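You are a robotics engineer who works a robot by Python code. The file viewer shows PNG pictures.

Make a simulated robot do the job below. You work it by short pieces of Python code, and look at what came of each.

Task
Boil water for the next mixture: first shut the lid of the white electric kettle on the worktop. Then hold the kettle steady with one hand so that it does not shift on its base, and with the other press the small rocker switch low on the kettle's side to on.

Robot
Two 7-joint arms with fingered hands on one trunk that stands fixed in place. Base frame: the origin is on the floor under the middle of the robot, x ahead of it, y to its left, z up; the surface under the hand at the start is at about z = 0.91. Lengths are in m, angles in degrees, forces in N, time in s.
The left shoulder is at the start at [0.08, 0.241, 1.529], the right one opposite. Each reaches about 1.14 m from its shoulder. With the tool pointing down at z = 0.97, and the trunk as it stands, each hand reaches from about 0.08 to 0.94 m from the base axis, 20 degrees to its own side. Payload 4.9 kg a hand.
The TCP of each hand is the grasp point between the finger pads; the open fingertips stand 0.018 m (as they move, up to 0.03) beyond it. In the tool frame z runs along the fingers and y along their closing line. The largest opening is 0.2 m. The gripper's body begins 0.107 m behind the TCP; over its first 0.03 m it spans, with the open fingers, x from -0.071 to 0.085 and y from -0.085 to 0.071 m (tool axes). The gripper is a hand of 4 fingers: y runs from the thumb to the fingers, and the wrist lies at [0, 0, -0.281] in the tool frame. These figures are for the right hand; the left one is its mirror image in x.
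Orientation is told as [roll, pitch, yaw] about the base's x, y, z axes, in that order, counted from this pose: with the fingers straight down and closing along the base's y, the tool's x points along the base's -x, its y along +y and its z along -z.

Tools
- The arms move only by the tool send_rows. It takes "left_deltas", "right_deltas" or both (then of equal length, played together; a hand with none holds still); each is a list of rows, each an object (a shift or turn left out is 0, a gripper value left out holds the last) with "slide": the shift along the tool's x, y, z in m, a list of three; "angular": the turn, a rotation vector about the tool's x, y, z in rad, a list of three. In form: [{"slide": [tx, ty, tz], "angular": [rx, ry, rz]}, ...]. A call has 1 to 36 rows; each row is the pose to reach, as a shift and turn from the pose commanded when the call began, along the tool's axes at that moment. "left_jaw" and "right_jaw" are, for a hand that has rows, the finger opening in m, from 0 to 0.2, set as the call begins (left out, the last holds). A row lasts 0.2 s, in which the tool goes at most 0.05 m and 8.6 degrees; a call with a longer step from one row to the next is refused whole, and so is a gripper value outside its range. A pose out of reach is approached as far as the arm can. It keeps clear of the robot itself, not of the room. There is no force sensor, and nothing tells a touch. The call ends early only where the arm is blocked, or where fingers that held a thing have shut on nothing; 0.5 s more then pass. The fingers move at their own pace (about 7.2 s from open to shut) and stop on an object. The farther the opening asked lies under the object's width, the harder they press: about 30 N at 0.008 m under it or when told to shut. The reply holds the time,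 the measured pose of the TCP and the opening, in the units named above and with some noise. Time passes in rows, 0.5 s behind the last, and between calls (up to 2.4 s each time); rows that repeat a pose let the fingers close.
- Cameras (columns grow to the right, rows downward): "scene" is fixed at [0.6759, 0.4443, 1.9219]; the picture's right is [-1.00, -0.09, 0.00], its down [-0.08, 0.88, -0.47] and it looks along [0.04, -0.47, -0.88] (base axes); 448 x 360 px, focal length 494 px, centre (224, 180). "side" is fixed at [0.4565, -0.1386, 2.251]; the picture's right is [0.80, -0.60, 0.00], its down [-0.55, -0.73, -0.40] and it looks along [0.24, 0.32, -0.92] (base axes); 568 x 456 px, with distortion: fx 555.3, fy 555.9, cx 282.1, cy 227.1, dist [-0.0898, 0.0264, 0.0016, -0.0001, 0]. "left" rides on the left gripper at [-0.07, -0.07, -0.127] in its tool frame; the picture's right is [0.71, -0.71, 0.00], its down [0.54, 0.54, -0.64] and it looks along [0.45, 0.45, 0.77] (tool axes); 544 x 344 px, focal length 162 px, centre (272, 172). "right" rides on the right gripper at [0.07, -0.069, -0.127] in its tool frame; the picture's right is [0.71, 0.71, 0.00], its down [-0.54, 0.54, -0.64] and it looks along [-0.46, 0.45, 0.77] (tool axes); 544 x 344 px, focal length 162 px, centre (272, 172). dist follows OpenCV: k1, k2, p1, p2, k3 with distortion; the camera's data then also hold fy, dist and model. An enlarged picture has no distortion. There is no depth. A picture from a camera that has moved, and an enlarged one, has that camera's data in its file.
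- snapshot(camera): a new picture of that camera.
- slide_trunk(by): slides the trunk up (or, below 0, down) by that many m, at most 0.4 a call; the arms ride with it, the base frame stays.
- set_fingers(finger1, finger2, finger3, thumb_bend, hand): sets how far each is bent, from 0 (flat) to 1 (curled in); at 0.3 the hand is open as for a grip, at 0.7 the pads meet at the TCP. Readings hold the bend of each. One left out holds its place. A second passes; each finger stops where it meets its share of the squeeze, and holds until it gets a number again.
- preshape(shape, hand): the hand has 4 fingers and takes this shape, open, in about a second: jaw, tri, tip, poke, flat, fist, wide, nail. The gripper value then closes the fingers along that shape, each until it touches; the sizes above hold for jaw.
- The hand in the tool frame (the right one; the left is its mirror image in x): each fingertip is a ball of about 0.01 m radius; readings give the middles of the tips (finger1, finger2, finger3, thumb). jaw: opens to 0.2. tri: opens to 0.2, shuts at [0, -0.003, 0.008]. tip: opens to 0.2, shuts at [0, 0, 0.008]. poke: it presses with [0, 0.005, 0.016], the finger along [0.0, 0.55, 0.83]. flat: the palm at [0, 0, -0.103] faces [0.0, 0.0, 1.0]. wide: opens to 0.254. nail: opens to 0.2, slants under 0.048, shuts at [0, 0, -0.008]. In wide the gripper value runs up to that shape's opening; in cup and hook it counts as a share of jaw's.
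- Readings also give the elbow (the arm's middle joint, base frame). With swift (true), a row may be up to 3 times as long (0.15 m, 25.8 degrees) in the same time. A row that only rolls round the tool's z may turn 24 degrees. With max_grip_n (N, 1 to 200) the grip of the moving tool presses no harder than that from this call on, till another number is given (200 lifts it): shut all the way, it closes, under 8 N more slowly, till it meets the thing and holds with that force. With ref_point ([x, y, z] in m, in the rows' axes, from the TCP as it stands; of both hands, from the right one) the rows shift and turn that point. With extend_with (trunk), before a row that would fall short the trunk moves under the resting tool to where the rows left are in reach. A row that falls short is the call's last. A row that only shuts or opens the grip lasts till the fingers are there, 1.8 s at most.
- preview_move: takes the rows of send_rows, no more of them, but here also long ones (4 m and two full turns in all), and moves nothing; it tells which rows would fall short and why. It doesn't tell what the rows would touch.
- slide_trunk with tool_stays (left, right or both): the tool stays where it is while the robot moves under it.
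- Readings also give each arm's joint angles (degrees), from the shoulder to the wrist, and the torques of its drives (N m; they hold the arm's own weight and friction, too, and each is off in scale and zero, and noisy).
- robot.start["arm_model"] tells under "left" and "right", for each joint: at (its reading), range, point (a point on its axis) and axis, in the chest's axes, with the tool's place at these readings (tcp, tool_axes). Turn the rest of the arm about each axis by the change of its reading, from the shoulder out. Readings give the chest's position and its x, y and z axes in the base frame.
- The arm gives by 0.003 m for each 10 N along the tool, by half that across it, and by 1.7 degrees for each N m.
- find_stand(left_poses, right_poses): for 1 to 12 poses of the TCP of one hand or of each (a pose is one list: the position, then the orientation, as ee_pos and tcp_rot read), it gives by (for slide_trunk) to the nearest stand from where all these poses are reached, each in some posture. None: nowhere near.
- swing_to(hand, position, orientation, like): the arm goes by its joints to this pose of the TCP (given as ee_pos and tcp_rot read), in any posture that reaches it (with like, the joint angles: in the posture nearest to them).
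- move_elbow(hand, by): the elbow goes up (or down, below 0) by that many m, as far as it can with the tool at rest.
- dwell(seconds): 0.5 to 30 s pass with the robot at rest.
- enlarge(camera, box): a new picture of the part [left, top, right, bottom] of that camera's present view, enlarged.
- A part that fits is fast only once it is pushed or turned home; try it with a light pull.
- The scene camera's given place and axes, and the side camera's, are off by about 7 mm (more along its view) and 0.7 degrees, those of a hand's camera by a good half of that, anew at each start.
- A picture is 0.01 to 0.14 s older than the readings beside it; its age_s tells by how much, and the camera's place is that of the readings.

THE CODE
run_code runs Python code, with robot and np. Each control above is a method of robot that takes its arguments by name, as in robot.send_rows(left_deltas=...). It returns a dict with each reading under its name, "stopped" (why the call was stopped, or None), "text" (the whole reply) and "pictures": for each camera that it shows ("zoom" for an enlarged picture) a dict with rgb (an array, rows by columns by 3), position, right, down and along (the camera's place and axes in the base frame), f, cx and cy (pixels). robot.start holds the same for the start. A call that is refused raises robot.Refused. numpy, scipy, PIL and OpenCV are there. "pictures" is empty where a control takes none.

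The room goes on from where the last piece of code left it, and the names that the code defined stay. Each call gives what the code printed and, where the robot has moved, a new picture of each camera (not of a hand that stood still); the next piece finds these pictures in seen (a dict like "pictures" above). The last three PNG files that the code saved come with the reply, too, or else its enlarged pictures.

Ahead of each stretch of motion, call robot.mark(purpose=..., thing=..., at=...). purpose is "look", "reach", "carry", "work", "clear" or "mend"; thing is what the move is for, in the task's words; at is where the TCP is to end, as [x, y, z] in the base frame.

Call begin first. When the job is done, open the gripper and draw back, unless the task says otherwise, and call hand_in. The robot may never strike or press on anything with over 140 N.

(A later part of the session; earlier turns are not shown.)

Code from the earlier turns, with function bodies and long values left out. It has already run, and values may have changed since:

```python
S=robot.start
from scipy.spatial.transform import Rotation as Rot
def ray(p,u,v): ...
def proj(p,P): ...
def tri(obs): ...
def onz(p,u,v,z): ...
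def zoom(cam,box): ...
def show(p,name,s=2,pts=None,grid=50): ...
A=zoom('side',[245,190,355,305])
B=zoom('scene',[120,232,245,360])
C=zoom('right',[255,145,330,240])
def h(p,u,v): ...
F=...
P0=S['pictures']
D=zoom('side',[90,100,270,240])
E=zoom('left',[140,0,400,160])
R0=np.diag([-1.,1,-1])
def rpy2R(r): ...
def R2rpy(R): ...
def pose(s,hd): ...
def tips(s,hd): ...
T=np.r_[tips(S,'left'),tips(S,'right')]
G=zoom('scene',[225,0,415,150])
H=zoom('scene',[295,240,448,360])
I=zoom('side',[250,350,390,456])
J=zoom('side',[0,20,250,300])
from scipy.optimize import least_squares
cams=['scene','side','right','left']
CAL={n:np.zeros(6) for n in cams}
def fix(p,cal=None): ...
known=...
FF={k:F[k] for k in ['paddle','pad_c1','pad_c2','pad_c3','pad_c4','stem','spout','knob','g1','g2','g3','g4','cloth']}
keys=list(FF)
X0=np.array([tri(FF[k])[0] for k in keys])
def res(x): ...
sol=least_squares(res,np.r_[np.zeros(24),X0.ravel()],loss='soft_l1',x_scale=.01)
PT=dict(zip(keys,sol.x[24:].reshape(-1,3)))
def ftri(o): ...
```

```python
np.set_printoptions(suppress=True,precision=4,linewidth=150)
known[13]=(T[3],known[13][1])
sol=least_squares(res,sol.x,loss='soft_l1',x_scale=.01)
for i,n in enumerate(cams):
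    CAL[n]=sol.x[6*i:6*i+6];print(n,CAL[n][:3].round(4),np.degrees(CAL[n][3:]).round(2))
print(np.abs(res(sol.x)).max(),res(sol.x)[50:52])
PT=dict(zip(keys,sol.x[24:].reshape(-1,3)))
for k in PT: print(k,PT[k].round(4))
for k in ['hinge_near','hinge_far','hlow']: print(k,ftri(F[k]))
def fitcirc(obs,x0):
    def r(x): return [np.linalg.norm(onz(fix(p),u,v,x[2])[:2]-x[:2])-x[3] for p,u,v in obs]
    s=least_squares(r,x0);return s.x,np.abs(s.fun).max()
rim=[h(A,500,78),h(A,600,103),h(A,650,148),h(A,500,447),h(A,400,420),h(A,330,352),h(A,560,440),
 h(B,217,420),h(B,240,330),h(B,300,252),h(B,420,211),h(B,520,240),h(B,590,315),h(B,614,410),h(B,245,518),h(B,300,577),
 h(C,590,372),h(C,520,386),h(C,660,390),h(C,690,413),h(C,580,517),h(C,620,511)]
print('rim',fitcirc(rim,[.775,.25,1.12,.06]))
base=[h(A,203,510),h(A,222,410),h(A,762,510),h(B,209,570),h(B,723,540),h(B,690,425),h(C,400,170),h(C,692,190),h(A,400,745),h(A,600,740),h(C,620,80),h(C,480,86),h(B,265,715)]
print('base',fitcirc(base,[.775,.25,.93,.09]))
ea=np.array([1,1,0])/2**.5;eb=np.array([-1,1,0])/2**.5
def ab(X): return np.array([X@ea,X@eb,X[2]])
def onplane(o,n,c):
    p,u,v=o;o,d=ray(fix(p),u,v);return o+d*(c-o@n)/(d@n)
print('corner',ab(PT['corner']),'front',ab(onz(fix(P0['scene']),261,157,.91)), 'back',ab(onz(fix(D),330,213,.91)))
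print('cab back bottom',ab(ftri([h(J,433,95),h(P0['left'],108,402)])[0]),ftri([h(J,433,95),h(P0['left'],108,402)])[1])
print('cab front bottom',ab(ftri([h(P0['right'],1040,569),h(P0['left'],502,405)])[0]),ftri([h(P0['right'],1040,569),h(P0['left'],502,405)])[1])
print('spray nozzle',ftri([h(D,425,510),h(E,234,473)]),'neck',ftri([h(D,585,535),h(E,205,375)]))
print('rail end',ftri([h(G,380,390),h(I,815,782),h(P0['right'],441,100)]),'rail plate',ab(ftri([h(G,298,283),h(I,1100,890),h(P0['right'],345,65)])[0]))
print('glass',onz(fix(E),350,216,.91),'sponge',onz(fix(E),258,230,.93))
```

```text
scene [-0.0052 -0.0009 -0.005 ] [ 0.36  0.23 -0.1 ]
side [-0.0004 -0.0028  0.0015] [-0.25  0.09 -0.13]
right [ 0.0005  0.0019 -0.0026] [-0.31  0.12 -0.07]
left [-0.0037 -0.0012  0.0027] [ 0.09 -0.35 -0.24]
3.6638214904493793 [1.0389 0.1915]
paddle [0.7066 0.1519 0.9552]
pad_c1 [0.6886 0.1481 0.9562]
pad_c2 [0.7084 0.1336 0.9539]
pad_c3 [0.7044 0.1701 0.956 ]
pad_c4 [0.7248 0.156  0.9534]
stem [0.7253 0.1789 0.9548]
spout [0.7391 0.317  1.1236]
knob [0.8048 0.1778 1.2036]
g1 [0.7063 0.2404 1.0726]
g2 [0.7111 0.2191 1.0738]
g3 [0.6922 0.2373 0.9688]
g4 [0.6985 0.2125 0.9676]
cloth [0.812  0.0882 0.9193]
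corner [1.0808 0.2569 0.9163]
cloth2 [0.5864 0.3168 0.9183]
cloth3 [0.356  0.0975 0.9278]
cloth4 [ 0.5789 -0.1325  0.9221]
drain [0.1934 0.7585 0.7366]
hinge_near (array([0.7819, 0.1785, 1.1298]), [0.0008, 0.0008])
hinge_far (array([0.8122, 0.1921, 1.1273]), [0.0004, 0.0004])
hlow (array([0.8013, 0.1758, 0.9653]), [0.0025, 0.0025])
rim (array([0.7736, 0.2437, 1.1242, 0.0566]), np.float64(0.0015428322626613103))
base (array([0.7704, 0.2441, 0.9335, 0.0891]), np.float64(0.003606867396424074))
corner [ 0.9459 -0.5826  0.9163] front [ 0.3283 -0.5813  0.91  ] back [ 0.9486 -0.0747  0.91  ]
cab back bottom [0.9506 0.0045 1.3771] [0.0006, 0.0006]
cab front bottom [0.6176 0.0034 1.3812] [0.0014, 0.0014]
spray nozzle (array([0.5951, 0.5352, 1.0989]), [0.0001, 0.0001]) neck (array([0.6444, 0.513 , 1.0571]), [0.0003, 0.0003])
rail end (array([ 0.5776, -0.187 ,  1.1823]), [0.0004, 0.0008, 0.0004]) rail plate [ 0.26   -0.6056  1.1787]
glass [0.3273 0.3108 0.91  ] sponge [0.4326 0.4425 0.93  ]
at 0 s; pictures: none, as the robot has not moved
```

```python
KC=np.array([.7733,.2437,1.124]);ez=np.array([0,0,1.])
ang=np.radians(115);eu=np.array([np.cos(ang),np.sin(ang),0]);ew=np.cross(eu,ez)
HG=KC-eu*.063+ez*.004
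def lidpt(th,s,n,w=0):
    t=np.radians(th);return HG+(eu*np.cos(t)+ez*np.sin(t))*s+(-eu*np.sin(t)+ez*np.cos(t))*n+ew*w
# fit lid rim to silhouette points
lo=[h(A,756,42),h(A,778,62),h(A,784,120),h(A,770,200),h(A,607,451),h(A,582,425),h(A,577,350),h(A,640,432),
    h(B,130,230),h(B,150,200),h(B,180,172),h(B,460,75),h(B,500,75),h(B,538,98),h(B,145,247),
    h(C,500,405),h(C,540,435),h(C,556,500),h(C,556,560),h(C,440,480),h(C,430,540),h(C,435,620)]
def lr(x):
    th,s0,r,n0,da=x;out=[]
    e=Rot.from_rotvec([0,0,np.radians(da)]).apply(eu);t=np.radians(th)
    es=e*np.cos(t)+ez*np.sin(t);en=-e*np.sin(t)+ez*np.cos(t);w=np.cross(e,ez)
    a=np.linspace(0,2*np.pi,1440);cir=HG+es*s0+en*n0+r*(np.outer(np.cos(a),es)+np.outer(np.sin(a),w))
    for p,u,v in lo:
        o,d=ray(fix(p),u,v);out.append(np.linalg.norm(np.cross(cir-o,d),axis=1).min())
    return out
s=least_squares(lr,[68,.063,.06,.002,0],x_scale=[1,.001,.001,.001,1],diff_step=1e-3);print(s.x,np.round(s.fun,4))
th0=s.x[0];t=np.radians(th0);kd=PT['knob']-HG
print('knob s,n,w',kd@(eu*np.cos(t)+ez*np.sin(t)),kd@(-eu*np.sin(t)+ez*np.cos(t)),kd@ew)
a=np.linspace(0,2*np.pi,48)
pts=np.array([lidpt(th0,s.x[1]+s.x[2]*np.cos(q),s.x[3],s.x[2]*np.sin(q)) for q in a]+[KC+.0566*np.array([np.cos(q),np.sin(q),0]) for q in a]+[HG+ew*w for w in(-.017,0,.017)]+[lidpt(th0,.063,n) for n in (0,.01,.02,.03,.04,.05)])
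show(fix(A),'a.png',pts=pts);show(fix(B),'b.png',pts=pts);show(fix(C),'c.png',pts=pts)
```

```text
[81.7529  0.0616  0.0601 -0.0011 -0.5545] [0.001  0.0012 0.0007 0.0021 0.0011 0.0017 0.0013 0.0002 0.0007 0.0011 0.0007 0.0017 0.0009 0.0018 0.002  0.0001 0.0021 0.0015 0.0009 0.0001 0.0001
 0.0003]
knob s,n,w 0.07342981950922182 0.02077050046924569 0.0007218032452065538
at 0 s; pictures: a.png, b.png, c.png
```

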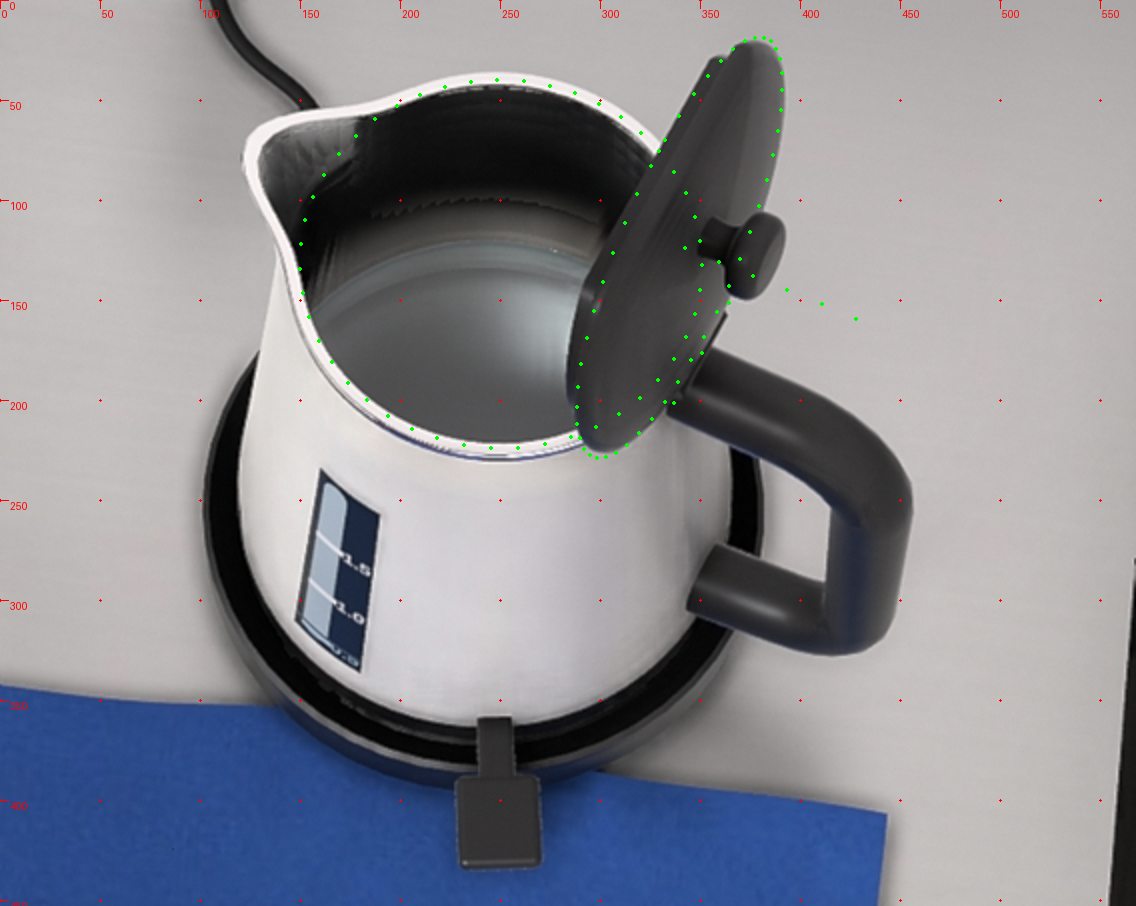

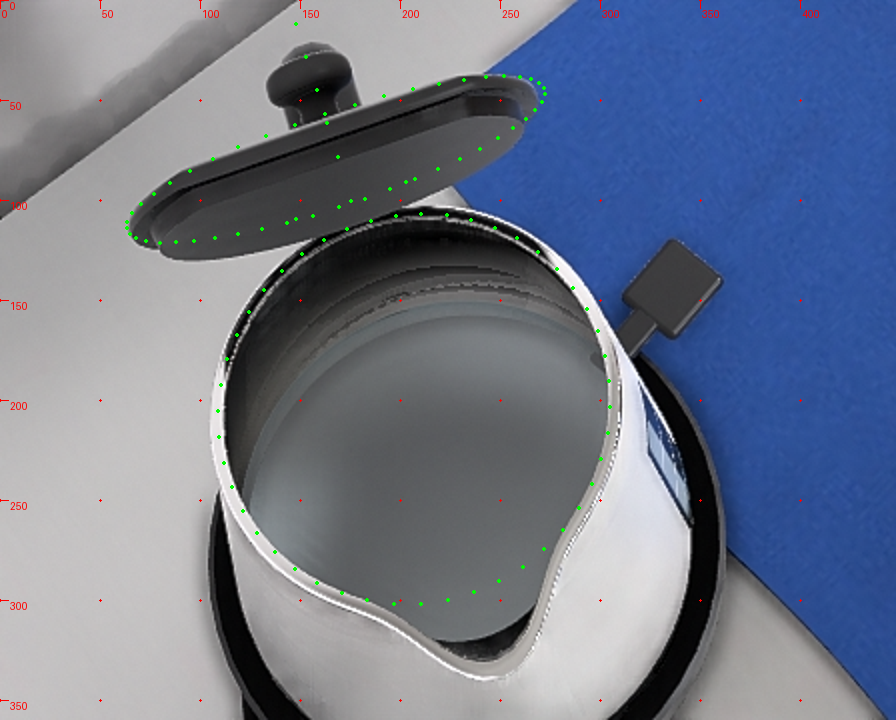

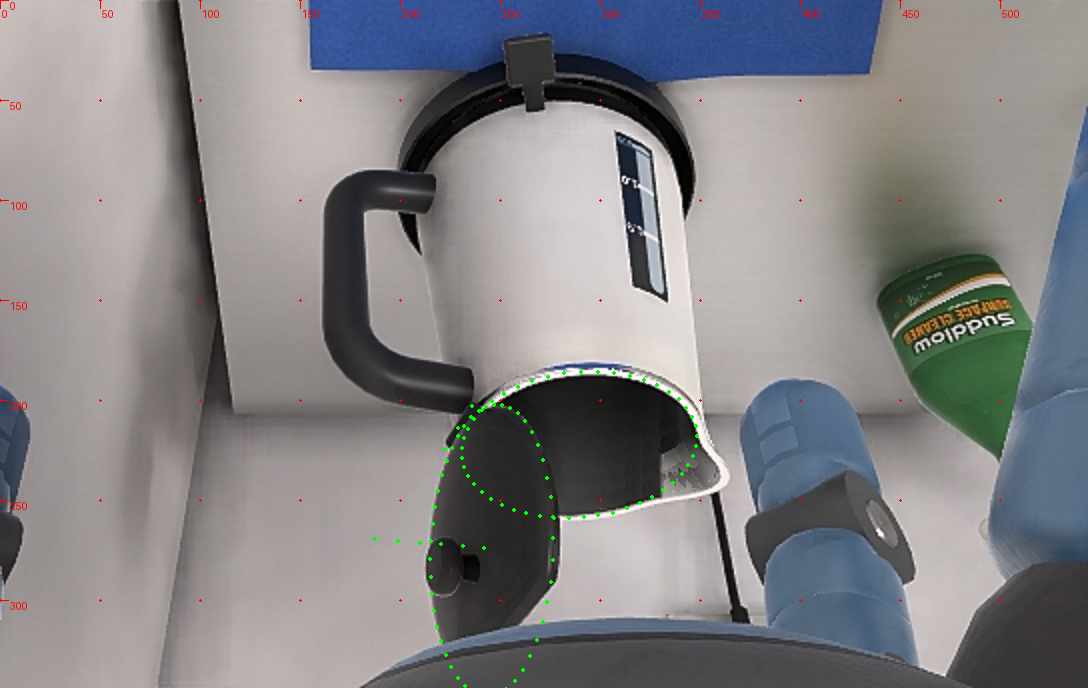

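```python
for o in ([h(A,588,290),h(B,460,77),h(C,557,580)],[h(A,735,47),h(B,180,172)]):
    X,e=ftri(o);d=X-HG;print(X,e,'r',np.hypot(d@eu,d[2]),'ang',np.degrees(np.arctan2(d[2],d@eu)),'w',d@ew)
AM=S['arm_model']
def fk(hd,q,s=S):
    m=AM[hd];R=np.eye(3);t=np.zeros(3);P=[]
    for i in range(7):
        p=np.array(m['point'][i]);a=np.array(m['axis'][i]);a=a/np.linalg.norm(a)
        P.append(R@p+t)
        Ri=Rot.from_rotvec(a*np.radians(q[i]-m['at'][i])).as_matrix()
        t=t+R@(p-Ri@p);R=R@Ri
    Cx=np.array(s['chest axes']).T;c=np.array(s['chest position'])
    return c+Cx@(R@np.array(m['tcp'])+t),Cx@R@np.array(m['tool_axes']).T,np.array(P)@Cx.T+c
def ik(hd,p,R,q0,w=.002):
    rg=np.array(AM[hd]['range'])
    def r(q):
        a,b,_=fk(hd,q);return np.r_[(a-p),.3*Rot.from_matrix(b@R.T).as_rotvec(),w*np.radians(q-q0)]
    s=least_squares(r,np.clip(q0,rg[:,0]+2.1,rg[:,1]-2.1),bounds=(rg[:,0]+2,rg[:,1]-2));return s.x,np.linalg.norm(s.fun[:6])
for hd in('left','right'): print(fk(hd,S[hd+'_joint angles']))
def Ryaw(y): return rpy2R([0,0,y])
def tilt(R,az,deg): # lean the wrist toward azimuth az
    a=np.radians(az);return Rot.from_rotvec(np.cross(ez,[np.cos(a),np.sin(a),0])*np.radians(deg)).as_matrix()@R
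def slerp(Ra,Rb,t): return Ra@Rot.from_rotvec(Rot.from_matrix(Ra.T@Rb).as_rotvec()*t).as_matrix()
def track(hd,q,way,n=8):
    for (pa,Ra),(pb,Rb) in zip(way[:-1],way[1:]):
        for t in np.linspace(0,1,n+1)[1:]:
            q,e=ik(hd,pa+(pb-pa)*t,slerp(Ra,Rb,t),q)
        P=fk(hd,q)[2];print(hd,q.round(0),round(e,4),'elbow',P[3].round(2),'wrist',P[5].round(2))
    return q
PAD=PT['paddle']
qr=track('right',np.array(S['right_joint angles']),[pose(S,'right'),(lidpt(82,.08,.04,-.033),tilt(Ryaw(25),-130,20)),(lidpt(0,.08,.02,-.033),tilt(Ryaw(25),-130,20)),(PAD+ez*.02,tilt(Ryaw(100),-126,30))])
ql=track('left',np.array(S['left_joint angles']),[pose(S,'left'),(KC+ez*.1,Ryaw(70)),(KC-ez*.03,Ryaw(70))])
ql=track('left',np.array(S['left_joint angles']),[pose(S,'left'),(KC+ez*.1,Ryaw(-20)),(KC-ez*.03,Ryaw(-20))])
```

```text
[0.7571 0.1863 1.2295] [0.0021, 0.0048, 0.0037] r 0.10306949938647834 ang 80.04151493646297 w -0.03889820431839452
[0.8286 0.2179 1.2347] [0.0008, 0.0008] r 0.10796142328453416 ang 81.33750193086989 w 0.039179202339052234
(array([0.48  , 0.3312, 1.4301]), array([[-1.    , -0.0006,  0.0041],
       [-0.0006,  1.    , -0.0003],
       [-0.0041, -0.0003, -1.    ]]), array([[ 0.0796,  0.2416,  1.6385],
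       [ 0.0796,  0.2416,  1.5282],
       [ 0.1571,  0.1408,  1.5713],
       [ 0.3665, -0.0671,  1.6835],
       [ 0.4274,  0.0555,  1.7043],
       [ 0.4788,  0.3313,  1.7108],
       [ 0.4791,  0.3313,  1.6408]]))
(array([ 0.5767, -0.0776,  1.3509]), array([[-1.    , -0.0016,  0.0026],
       [-0.0016,  1.    ,  0.0011],
       [-0.0026,  0.0011, -1.    ]]), array([[ 0.0798, -0.2403,  1.6386],
       [ 0.0798, -0.2403,  1.5282],
       [ 0.1264, -0.1156,  1.5109],
       [ 0.2721,  0.1632,  1.4844],
       [ 0.389 ,  0.1062,  1.5321],
       [ 0.576 , -0.0779,  1.6316],
       [ 0.5761, -0.0778,  1.5616]]))
right [-64.  79.  82.  79. 121.  87.  51.] 0.0 elbow [0.31 0.14 1.44] wrist [0.72 0.07 1.48]
right [-71.  75.  84.  75. 122.  79.  60.] 0.0 elbow [0.26 0.16 1.41] wrist [0.67 0.17 1.41]
right [-74.  46.  82.  86. 161.  79. -19.] 0.0 elbow [0.21 0.06 1.22] wrist [0.62 0.04 1.22]
left [-40.  90.  93.  84.  90.  87. -64.] 0.0 elbow [ 0.45 -0.01  1.52] wrist [0.77 0.24 1.5 ]
left [-39.  81.  99.  80.  97.  79. -63.] 0.0 elbow [ 0.45 -0.    1.46] wrist [0.77 0.24 1.37]
left [ -40.   93.   97.   84.   86.   84. -154.] 0.0 elbow [ 0.45 -0.01  1.55] wrist [0.77 0.24 1.5 ]
left [ -38.   85.  103.   80.   93.   76. -153.] 0.0 elbow [ 0.45 -0.    1.48] wrist [0.77 0.24 1.37]
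at 0 s; pictures: none, as the robot has not moved
```

```python
CMD={hd:(pose(S,hd)[0],Ryaw(0)) for hd in('left','right')}
def torows(hd,poses):
    p0,Ra=CMD[hd]
    return [{'slide':(Ra.T@(p-p0)).tolist(),'angular':Rot.from_matrix(Ra.T@R).as_rotvec().tolist()} for p,R in poses]
wr=[(lidpt(82,.08,.04,-.033),tilt(Ryaw(25),-130,20)),(lidpt(0,.08,.02,-.033),tilt(Ryaw(25),-130,20)),(PAD+ez*.2,tilt(Ryaw(80),-126,30)),(PAD+ez*.02,tilt(Ryaw(130),-126,30)),(PAD+ez*.0,tilt(Ryaw(130),-126,30))]
wl=[CMD['left'],CMD['left'],(np.array([.6,.33,1.33]),Ryaw(-10)),(KC+ez*.1,Ryaw(-15)),(KC-ez*.03,Ryaw(-15))]
r=robot.preview_move(right_deltas=torows('right',wr));print(r)
r=robot.preview_move(right_deltas=torows('right',wr),left_deltas=torows('left',wl));print(r)
print([m for m in dir(robot) if not m.startswith('_')])
```

```text
{'stopped': None, 'text': 'every row is in reach\nright fingertips at the last pose, as now bent (base frame): [[0.779, 0.074, 0.934], [0.631, 0.096, 0.895], [0.634, 0.235, 0.961], [0.782, 0.214, 1.001]]', 'every row is in reach': '', 'right fingertips at the last pose, as now bent (base frame)': [[0.779, 0.074, 0.934], [0.631, 0.096, 0.895], [0.634, 0.235, 0.961], [0.782, 0.214, 1.001]], 'pictures': {}}
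{'stopped': None, 'text': 'every row is in reach\nleft fingertips at the last pose, as now bent (base frame): [[0.878, 0.213, 1.087], [0.8, 0.348, 1.087], [0.665, 0.27, 1.087], [0.743, 0.135, 1.087]]\nright fingertips at the last pose, as now bent (base frame): [[0.779, 0.074, 0.934], [0.631, 0.096, 0.895], [0.634, 0.235, 0.961], [0.782, 0.214, 1.001]]', 'every row is in reach': '', 'left fingertips at the last pose, as now bent (base frame)': [[0.878, 0.213, 1.087], [0.8, 0.348, 1.087], [0.665, 0.27, 1.087], [0.743, 0.135, 1.087]], 'right fingertips at the last pose, as now bent (base frame)': [[0.779, 0.074, 0.934], [0.631, 0.096, 0.895], [0.634, 0.235, 0.961], [0.782, 0.214, 1.001]], 'pictures': {}}
['Refused', 'start']
at 0 s; pictures: scene, side
```

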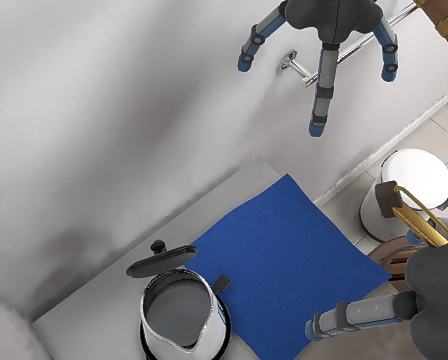

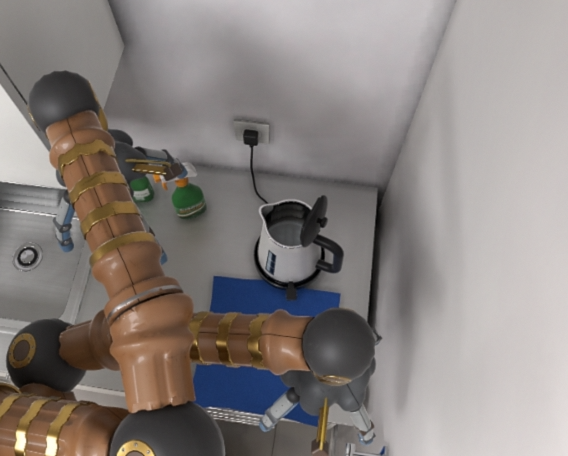

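```python
print(robot.preview_move(right_deltas=torows('right',[(CMD['left'][0],Ryaw(0))]))['text'])
robot.mark(purpose='reach',thing='lid of the white electric kettle',at=lidpt(81,.08,.035,-.033).round(3).tolist())
r=robot.preshape(shape='poke',hand='right');print(r['text'])
T1=tips(r,'right')
G1=zoom('scene',[225,0,415,150]);G1['cam']='scene';show(fix(G1),'a.png',pts=T1)
I1=zoom('side',[250,320,400,456]);I1['cam']='side';show(fix(I1),'b.png',pts=T1)
C1=robot.snapshot(camera='right')['pictures']['right'];C1['cam']='right';show(fix(C1),'c.png',pts=T1)
```

```text
right hand would fall short: row 1 (row 1: the arm would meet the other arm; short by 0.363 m and 0.0 degrees; no clear posture reaches the last pose from here; it does with the tool turned by [0.0, 30.0, 0.0] degrees about the base axes; with extend_with the robot looks for a place from which the rows are in reach)
right fingertips at the last pose, as now bent (base frame): [[0.375, 0.331, 1.419], [0.484, 0.441, 1.419], [0.593, 0.332, 1.419], [0.484, 0.222, 1.419]]
time_s: 1.6
left_ee_pos: [0.4866, 0.3325, 1.428]
left_tcp_rot: [-0.1, 0.0, 0.0]
left_grip_width: 0.1998
left_shape: jaw
left_bend: [0.3, 0.3, 0.3, 0.3]
left_fingertips: [[-0.1103, 0.0008, 0.0087], [0.0001, 0.1102, 0.008], [0.1102, 0.0, 0.0074], [-0.0004, -0.1096, 0.0079]]
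left_joint angles: [-52.4, 108.7, 72.5, 128.6, 64.7, 91.3, -169.3]
left_joint torques: [-0.36, 22.15, -12.61, -5.01, 0.01, 0.07, 0.04]
left_elbow: [0.3648, -0.0684, 1.6859]
right_ee_pos: [0.5834, -0.0781, 1.3501]
right_tcp_rot: [-0.1, 0.1, 0.1]
right_grip_width: 0.0
right_shape: poke
right_bend: [0.75, 0.75, 0.75, 0.85]
right_fingertips: [[0.033, -0.0009, -0.0379], [-0.0003, 0.0328, -0.034], [-0.033, 0.0002, -0.0361], [0.0001, 0.0012, 0.0065]]
right_joint angles: [-69.4, 82.6, 70.5, 115.0, 88.7, 110.7, 45.4]
right_joint torques: [-0.01, 25.61, -12.37, 3.8, 0.13, -0.32, 0.01]
right_elbow: [0.2723, 0.1602, 1.482]
trunk travel left (down, up): [-0.546, 0.294]
chest position: [0.0059, 0.0019, 1.5281]
chest axes: [[1.0, 0.0, -0.004], [0.0, 1.0, -0.0008], [0.004, 0.0008, 1.0]]
at 2 s; pictures: scene, right, side, a.png, b.png, c.png
```

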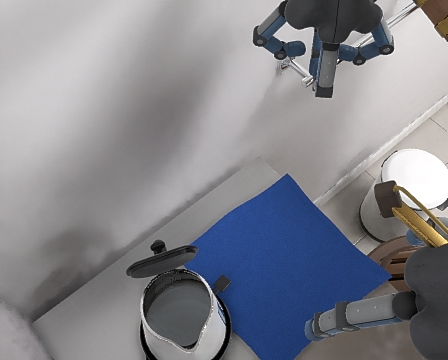

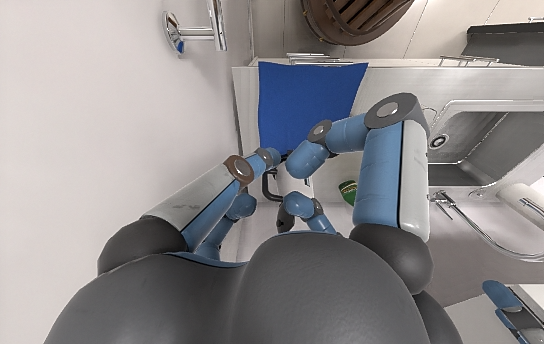

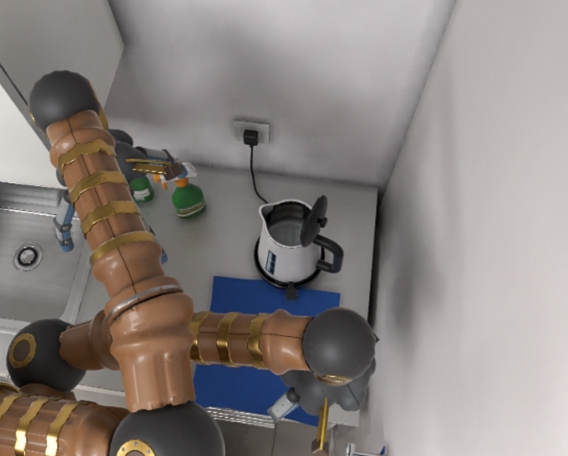

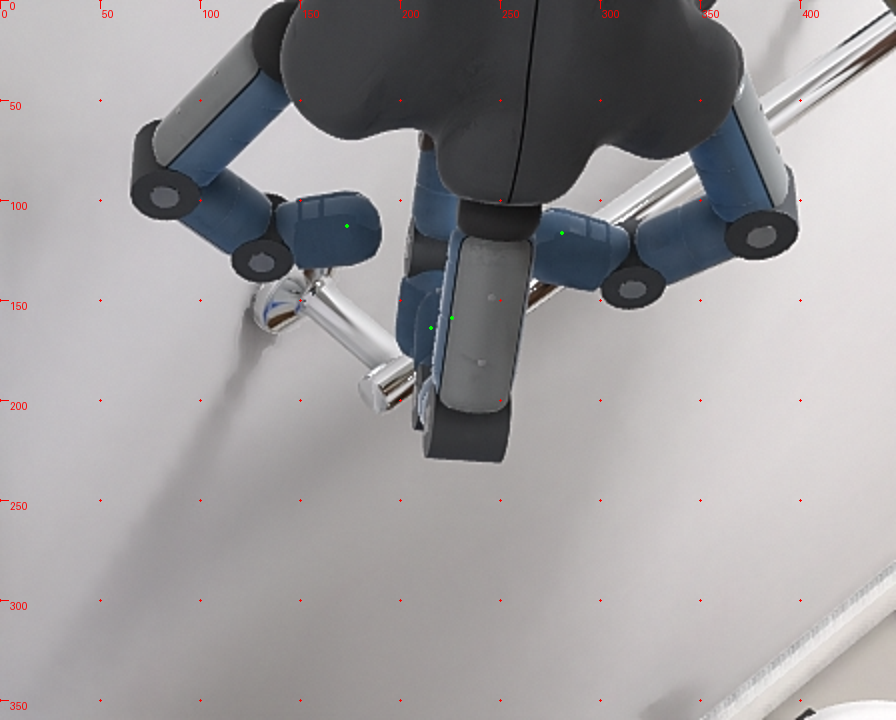

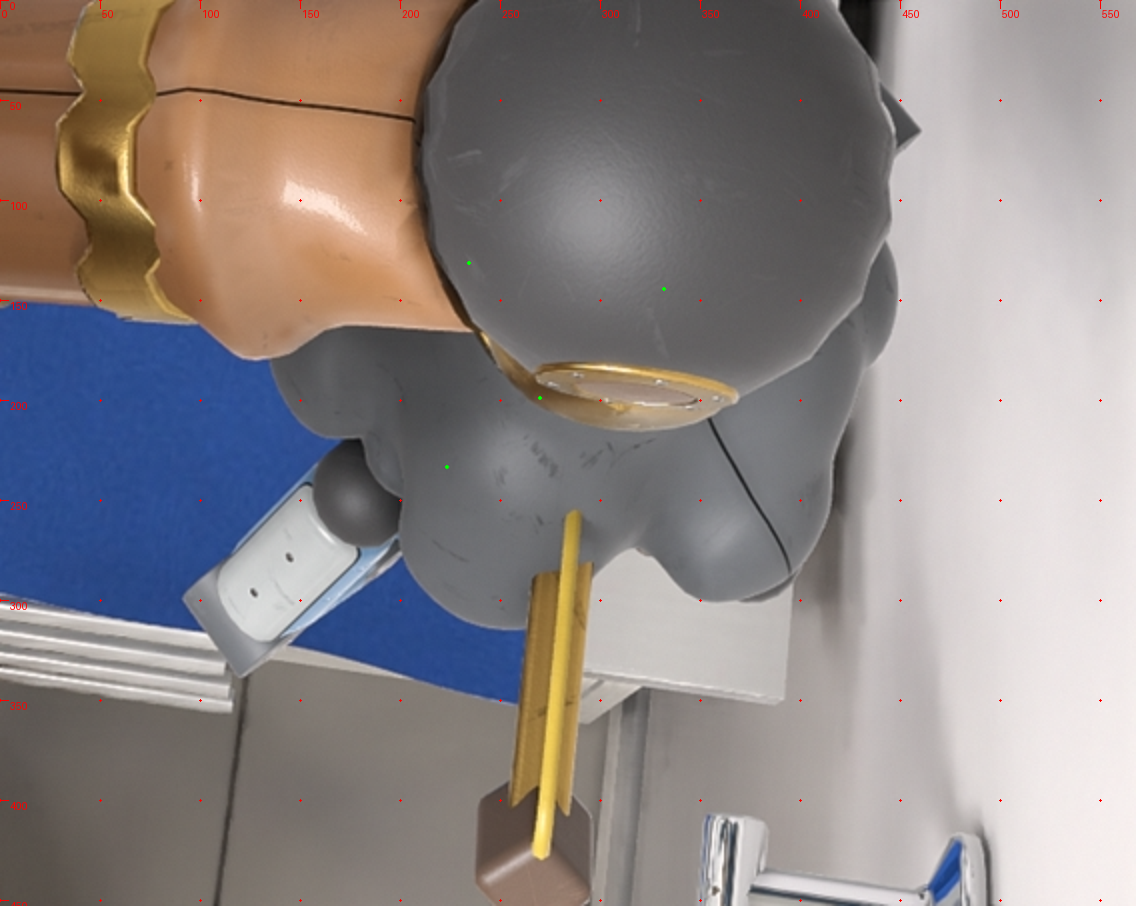

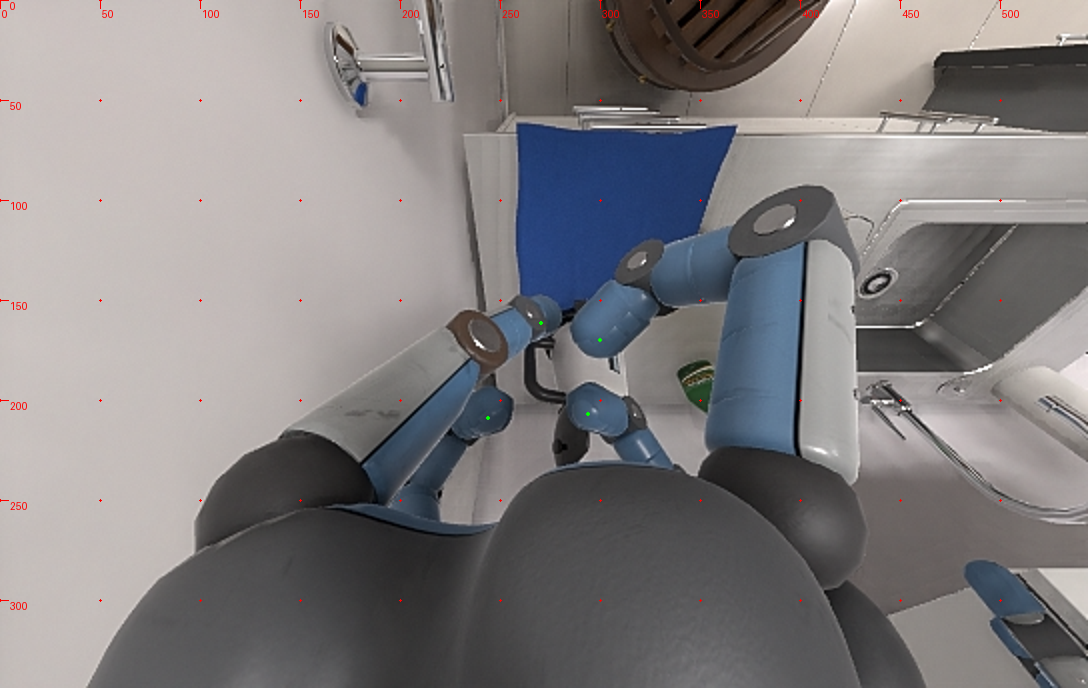

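```python
pR,RR=pose(r,'right');ey=np.array([0,1.,0])
for nm,o,dy in [('mid3',h(G1,165,195),.0115),('dist3',h(G1,261,262),.0105),('mid1',h(G1,761,236),.0115),('dist1',h(G1,632,289),.0105),('mid open',h(G,154,190),.0115),('dist open',h(G,106,275),.0105),('base',h(G,295,42),0)]:
    print(nm,RR.T@(onplane(o,ey,pR[1]+dy)-pR))
# handle outline in the kettle's plane of symmetry
for o in [h(A,705,378),h(A,815,440),h(A,870,500),h(A,860,600),h(A,830,622),h(A,710,578),h(C,470,390),h(C,390,375),h(C,348,335),h(C,345,210),h(C,370,190),h(C,430,192)]:
    X=onplane(o,ew,KC@ew);print(round((X-KC)@eu,3),round(X[2],3))
for k in('g1','g2','g3','g4','stem','paddle'): print(k,np.linalg.norm((PT[k]-KC)[:2]),PT[k][2])
```

```text
mid3 [-0.0901  0.0112 -0.0553]
dist3 [-0.0585  0.0103 -0.0285]
mid1 [ 0.0878  0.0116 -0.0551]
dist1 [ 0.0562  0.0105 -0.028 ]
mid open [-0.0936  0.0112 -0.057 ]
dist open [-0.1064  0.0103 -0.0179]
base [-0.0572 -0.0003 -0.1064]
-0.065 1.112
-0.1 1.106
-0.12 1.083
-0.125 1.003
-0.118 0.973
-0.077 0.959
-0.056 1.103
-0.097 1.106
-0.119 1.087
-0.124 0.996
-0.109 0.973
-0.073 0.96
g1 0.0670640275045237 1.0726414371191701
g2 0.06691257254405039 1.0737646684814508
g3 0.08131049885678271 0.9688263616965856
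g4 0.0810759878355224 0.9675585558675521
stem 0.08063328195126299 0.9547625217198101
paddle 0.11351009133234166 0.9552307924982097
at 2 s; pictures: none, as the robot has not moved
```

```python
from scipy.spatial import cKDTree
def chain(pts,rad,step=.006):
    out=[]
    for a,b,rr in zip(pts[:-1],pts[1:],rad):
        a=np.array(a,float);b=np.array(b,float)
        for t in np.linspace(0,1,int(np.linalg.norm(b-a)/step)+2): out.append(np.r_[a+(b-a)*t,rr])
    return np.array(out)
def finger(d,prof): return chain([(d[0]*a,d[1]*a,z) for a,z in prof],[.014,.012,.011])
CURL=[(.056,-.107),(.089,-.055),(.057,-.028),(.033,-.036)]
THUMB=[(.056,-.107),(.034,-.049),(.0135,-.015),(-.001,.0065)]
OPEN=[(.056,-.107),(.094,-.057),(.106,-.018),(.11,.008)]
GRIP=[(.056,-.107),(.075,-.048),(.077,-.007),(.074,.019)]
def hand(profs,sx=1):
    f=[finger(d,p) for d,p in zip([(sx,0),(0,1),(-sx,0),(0,-1)],profs)]
    body=[[.05*np.cos(a),.05*np.sin(a),z,.026] for a in np.arange(0,6.28,.39) for z in(-.128,-.145)]+[[0,0,-.14,.037]]
    return np.r_[f[0],f[1],f[2],body,chain([(0,0,-.17),(0,0,-.281)],[.056],.02),[[sx*.077,-.076,-.137,.022]],f[3]]
HR=hand([CURL,CURL,CURL,THUMB]);HRn=HR[np.linalg.norm(HR[:,:3]-[0,.001,.0065],axis=1)>.02]
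HLg=hand([GRIP]*4,-1);HLo=hand([OPEN]*4,-1)
TIP=np.array([0,.001,.0065])
def place(Hh,p,R): return np.c_[p+Hh[:,:3]@R.T,Hh[:,3]]
def rb(z): return np.interp(z,[.93,.968,1.073,1.124],[.082,.080,.066,.059])
body=[[KC[0]+(rb(z)+max(0,1-abs(a-115)/30)*max(0,(z-1.085)/.039)*.024)*np.cos(np.radians(a)),KC[1]+(rb(z)+max(0,1-abs(a-115)/30)*max(0,(z-1.085)/.039)*.024)*np.sin(np.radians(a)),z] for z in np.arange(.934,1.125,.004) for a in range(-65,295,3)]
body+=[[KC[0]+.09*np.cos(a),KC[1]+.09*np.sin(a),.935] for a in np.arange(0,6.28,.05)]
KB=cKDTree(body)
HAN=chain([np.r_[(KC+eu*a)[:2],z] for a,z in[(-.06,1.108),(-.098,1.106),(-.12,1.085),(-.125,1.0),(-.114,.973),(-.078,.96)]],[.013]*5)
def lidcloud(th):
    P=[lidpt(th,s,.003,w) for s in np.arange(0,.1061,.004) for w in np.arange(-.06,.061,.004) if np.hypot(s-.062,w)<.061]
    P+=[lidpt(th,.0735+.013*np.cos(a),n,.013*np.sin(a)) for a in np.arange(0,6.28,.3) for n in(.016,.021,.026)]
    return cKDTree(P)
def cl(Sp,tree): return (tree.query(Sp[:,:3])[0]-Sp[:,3]).min()
def cs(S1,S2): return (np.linalg.norm(S1[:,None,:3]-S2[None,:,:3],axis=2)-S1[:,3,None]-S2[None,:,3]).min()
def wall(Sp): return min((Sp[:,:3]@eb-Sp[:,3]+.603).min(),(.946-Sp[:,:3]@ea-Sp[:,3]).min())
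def top(Sp): return (Sp[:,2]-Sp[:,3]).min()-.918
LC={th:lidcloud(th) for th in(81,40,0)}
for yaw,az,tl in [(25,-110,22),(25,-130,25),(25,-120,30),(60,-110,22),(70,-110,22),(70,-120,25),(90,-110,22),(115,-110,22),(70,-140,15),(90,-140,15),(115,-140,15)]:
    R=tilt(Ryaw(yaw),az,tl);o=[]
    for th in LC:
        Sp=place(HRn,lidpt(th,.082,.013,-.033)-R@TIP,R);o.append(cl(Sp,LC[th]))
    print(yaw,az,tl,np.round(o,3),'wall',round(wall(place(HR,lidpt(81,.082,.04,-.033),R)),3))
print()
for ly in(-20,-10):
  SL=place(HLg,KC-ez*.025,Ryaw(ly))
  for yaw,az,tl in [(144,-126,30),(144,-126,35),(120,-150,30),(120,-150,35),(120,-140,35),(130,-140,35),(100,-140,35),(100,-160,35),(110,-145,35)]:
    R=tilt(Ryaw(yaw),az,tl);Sp=place(HRn,PAD+ez*-.005-R@TIP,R);S2=place(HRn,PAD+ez*.025-R@TIP,R)
    print(ly,yaw,az,tl,'body %.3f handle %.3f top %.3f left %.3f %.3f wall %.3f'%(cl(Sp,KB),cs(Sp,HAN),top(Sp),cs(Sp,SL),cs(S2,SL),wall(Sp)))
```

```text
25 -110 22 [0.017 0.014 0.012] wall 0.055
25 -130 25 [0.015 0.017 0.013] wall 0.074
25 -120 30 [0.017 0.016 0.011] wall 0.061
60 -110 22 [0.014 0.009 0.007] wall 0.021
70 -110 22 [0.013 0.008 0.006] wall 0.013
70 -120 25 [0.014 0.01  0.008] wall 0.019
90 -110 22 [0.011 0.007 0.004] wall 0.005
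115 -110 22 [0.007 0.008 0.004] wall 0.014
70 -140 15 [0.011 0.009 0.006] wall 0.035
90 -140 15 [0.008 0.008 0.004] wall 0.028
115 -140 15 [0.003 0.009 0.005] wall 0.038

-20 144 -126 30 body 0.021 handle 0.035 top 0.022 left 0.029 0.024 wall 0.104
-20 144 -126 35 body 0.023 handle 0.048 top 0.016 left 0.038 0.031 wall 0.103
-20 120 -150 30 body 0.021 handle 0.067 top 0.022 left 0.029 0.024 wall 0.116
-20 120 -150 35 body 0.023 handle 0.079 top 0.016 left 0.039 0.032 wall 0.119
-20 120 -140 35 body 0.024 handle 0.077 top 0.017 left 0.039 0.032 wall 0.103
-20 130 -140 35 body 0.023 handle 0.067 top 0.016 left 0.039 0.032 wall 0.111
-20 100 -140 35 body 0.019 handle 0.077 top 0.021 left 0.043 0.038 wall 0.089
-20 100 -160 35 body 0.015 handle 0.078 top 0.017 left 0.042 0.034 wall 0.121
-20 110 -145 35 body 0.024 handle 0.078 top 0.017 left 0.041 0.033 wall 0.102
-10 144 -126 30 body 0.021 handle 0.035 top 0.022 left 0.032 0.032 wall 0.104
-10 144 -126 35 body 0.023 handle 0.048 top 0.016 left 0.043 0.041 wall 0.103
-10 120 -150 30 body 0.021 handle 0.067 top 0.022 left 0.039 0.034 wall 0.116
-10 120 -150 35 body 0.023 handle 0.079 top 0.016 left 0.049 0.042 wall 0.119
-10 120 -140 35 body 0.024 handle 0.077 top 0.017 left 0.047 0.040 wall 0.103
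-10 130 -140 35 body 0.023 handle 0.067 top 0.016 left 0.048 0.041 wall 0.111
-10 100 -140 35 body 0.019 handle 0.077 top 0.021 left 0.052 0.040 wall 0.089
-10 100 -160 35 body 0.015 handle 0.078 top 0.017 left 0.050 0.042 wall 0.121
-10 110 -145 35 body 0.024 handle 0.078 top 0.017 left 0.049 0.041 wall 0.102
at 2 s; pictures: none, as the robot has not moved
```

```python
def ease(t): return .5-.5*np.cos(np.pi*t)
def bez(P,t):
    P=[np.array(p,float) for p in P]
    while len(P)>1: P=[a+(b-a)*t for a,b in zip(P[:-1],P[1:])]
    return P[0]
def steps(hd,poses):
    q=[CMD[hd]]+list(poses)
    return round(max(np.linalg.norm(a[0]-b[0]) for a,b in zip(q[:-1],q[1:])),4),round(max(np.degrees(Rot.from_matrix(a[1].T@b[1]).magnitude()) for a,b in zip(q[:-1],q[1:])),2)
def brief(r):
    print('stopped',r['stopped'],'t',r['time_s'])
    for hd in('left','right'):
        p,R=pose(r,hd)
        print(hd,p,r[hd+'_tcp_rot'],'err',p-CMD[hd][0],np.degrees(Rot.from_matrix(R@CMD[hd][1].T).as_rotvec()).round(2),'grip',r[hd+'_grip_width'],'\n  q',r[hd+'_joint angles'],'tq',r[hd+'_joint torques'],'elbow',r[hd+'_elbow'],'\n  tips',r[hd+'_fingertips'])
    print('chest',r['chest position'])
def go(left=None,right=None,**kw):
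    a={}
    for hd,ps in(('left',left),('right',right)):
        if ps is not None: a[hd+'_deltas']=torows(hd,ps)
    r=robot.send_rows(**a,**kw)
    for hd,ps in(('left',left),('right',right)):
        if ps is not None: CMD[hd]=ps[-1]
    brief(r)
    if r['stopped']: print(r['text'])
    return r
RL=tilt(Ryaw(25),-125,26);RP=tilt(Ryaw(120),-145,32)
pre=lidpt(81,.082,.035,-.033)-RL@TIP
p0,Ra=CMD['right'];N=13
path=[(p0+(pre-p0)*ease(t),slerp(Ra,RL,ease(min(1,t*1.1)))) for t in np.arange(1,N+1)/N]
print(steps('right',path),[round(cl(place(HR,*q),LC[81]),3) for q in path],[round(wall(place(HR,*q)),3) for q in path])
wr=[(pre,RL),(lidpt(0,.082,.01,-.033),RL),(PAD+[-.03,-.05,.2],slerp(RL,RP,.5)),(PAD+ez*.03,RP),(PAD,RP)]
wl=[CMD['left'],CMD['left'],(np.array([.55,.33,1.38]),Ryaw(-5)),(KC+ez*.1,Ryaw(-15)),(KC-ez*.03,Ryaw(-15))]
t1=robot.preview_move(right_deltas=torows('right',wr),left_deltas=torows('left',wl))['text'];print(t1)
t2=robot.preview_move(right_deltas=torows('right',path))['text'];print(t2)
if t1.startswith('every') and t2.startswith('every') and min(cl(place(HR,*q),LC[81]) for q in path)>.008:
    robot.mark(purpose='reach',thing='lid of the white electric kettle',at=pre.round(3).tolist())
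    r=go(right=path)
```

```text
(np.float64(0.0394), np.float64(4.73)) [np.float64(0.279), np.float64(0.269), np.float64(0.252), np.float64(0.229), np.float64(0.199), np.float64(0.166), np.float64(0.132), np.float64(0.096), np.float64(0.065), np.float64(0.042), np.float64(0.028), np.float64(0.017), np.float64(0.012)] [np.float64(0.059), np.float64(0.061), np.float64(0.063), np.float64(0.065), np.float64(0.067), np.float64(0.068), np.float64(0.069), np.float64(0.069), np.float64(0.07), np.float64(0.07), np.float64(0.071), np.float64(0.072), np.float64(0.072)]
every row is in reach
left fingertips at the last pose, as now bent (base frame): [[0.878, 0.213, 1.087], [0.8, 0.348, 1.087], [0.665, 0.27, 1.087], [0.743, 0.135, 1.087]]
right fingertips at the last pose, as now bent (base frame): [[0.705, 0.112, 0.984], [0.664, 0.127, 0.967], [0.671, 0.168, 0.987], [0.706, 0.153, 0.948]]
every row is in reach
right fingertips at the last pose, as now bent (base frame): [[0.738, 0.124, 1.24], [0.752, 0.165, 1.258], [0.795, 0.147, 1.265], [0.777, 0.152, 1.213]]
stopped None t 5.4
left [0.4865 0.3327 1.428 ] [-0.1, 0.0, 0.0] err [0.0003 0.0001 0.0001] [-0.1  0.   0. ] grip 0.1998 
  q [-52.5, 108.8, 72.4, 128.6, 64.7, 91.3, -169.4] tq [-0.57, 21.74, -13.12, -4.72, -0.03, 0.1, 0.04] elbow [0.3663, -0.0663, 1.6852] 
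  tips [[-0.1103, 0.0008, 0.0087], [0.0001, 0.1102, 0.008], [0.1102, 0.0, 0.0074], [-0.0004, -0.1096, 0.0079]]
right [0.778  0.1495 1.2199] [13.9, -22.2, 22.1] err [-0.     -0.0003 -0.0002] [ 0.13  0.17 -0.11] grip 0.0 
  q [-65.8, 81.9, 87.4, 85.7, 123.6, 85.0, 44.7] tq [-0.1, 33.07, -13.69, 5.09, 0.92, -0.44, 0.08] elbow [0.2999, 0.1462, 1.4668] 
  tips [[0.0343, 0.0006, -0.038], [0.0011, 0.0352, -0.0388], [-0.0338, -0.0002, -0.0384], [0.0003, 0.0003, 0.0083]]
chest [0.0063, 0.0018, 1.5275]
at 5 s; pictures: scene, right, side
```

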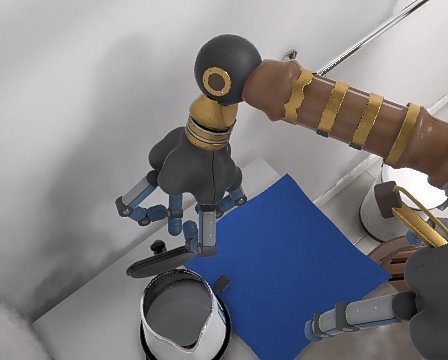

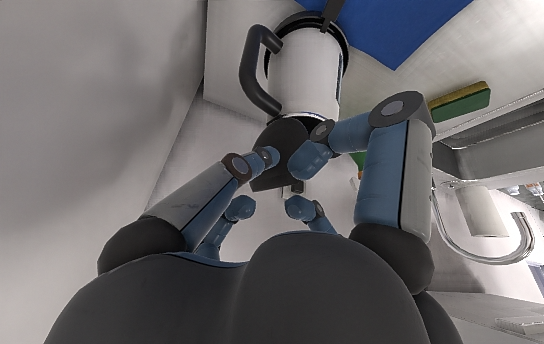

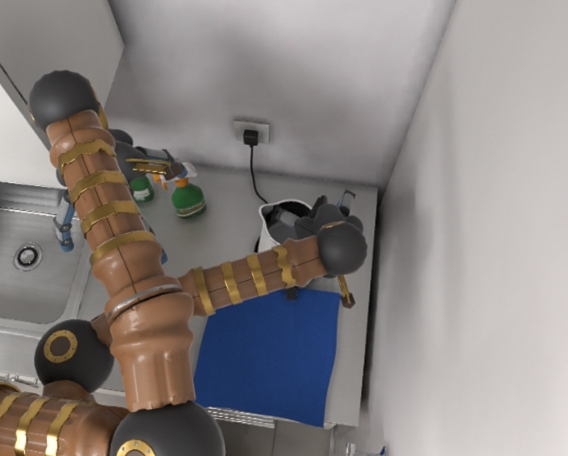

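```python
def Z(cam,box):
    p=zoom(cam,box);p['cam']=cam;return p
a=np.linspace(0,2*np.pi,48)
def model(th): return np.array([lidpt(th,min(.106,.0616+.06*np.cos(q)),0,.06*np.sin(q)) for q in a]+[KC+.0566*np.array([np.cos(q),np.sin(q),0]) for q in a]+[PT[k] for k in('pad_c1','pad_c2','pad_c3','pad_c4','stem','cloth','cloth2','corner','g1','g2','g3','g4')])
T2=tips(r,'right')
C2=Z('right',[225,100,345,200]);show(fix(C2),'a.png',pts=np.r_[model(81),T2])
C3=Z('right',[270,0,400,80]);show(fix(C3),'b.png',pts=model(81))
B2=Z('scene',[105,190,250,310]);show(fix(B2),'c.png',pts=np.r_[model(81),T2])
```

```text
at 5 s; pictures: a.png, b.png, c.png
```

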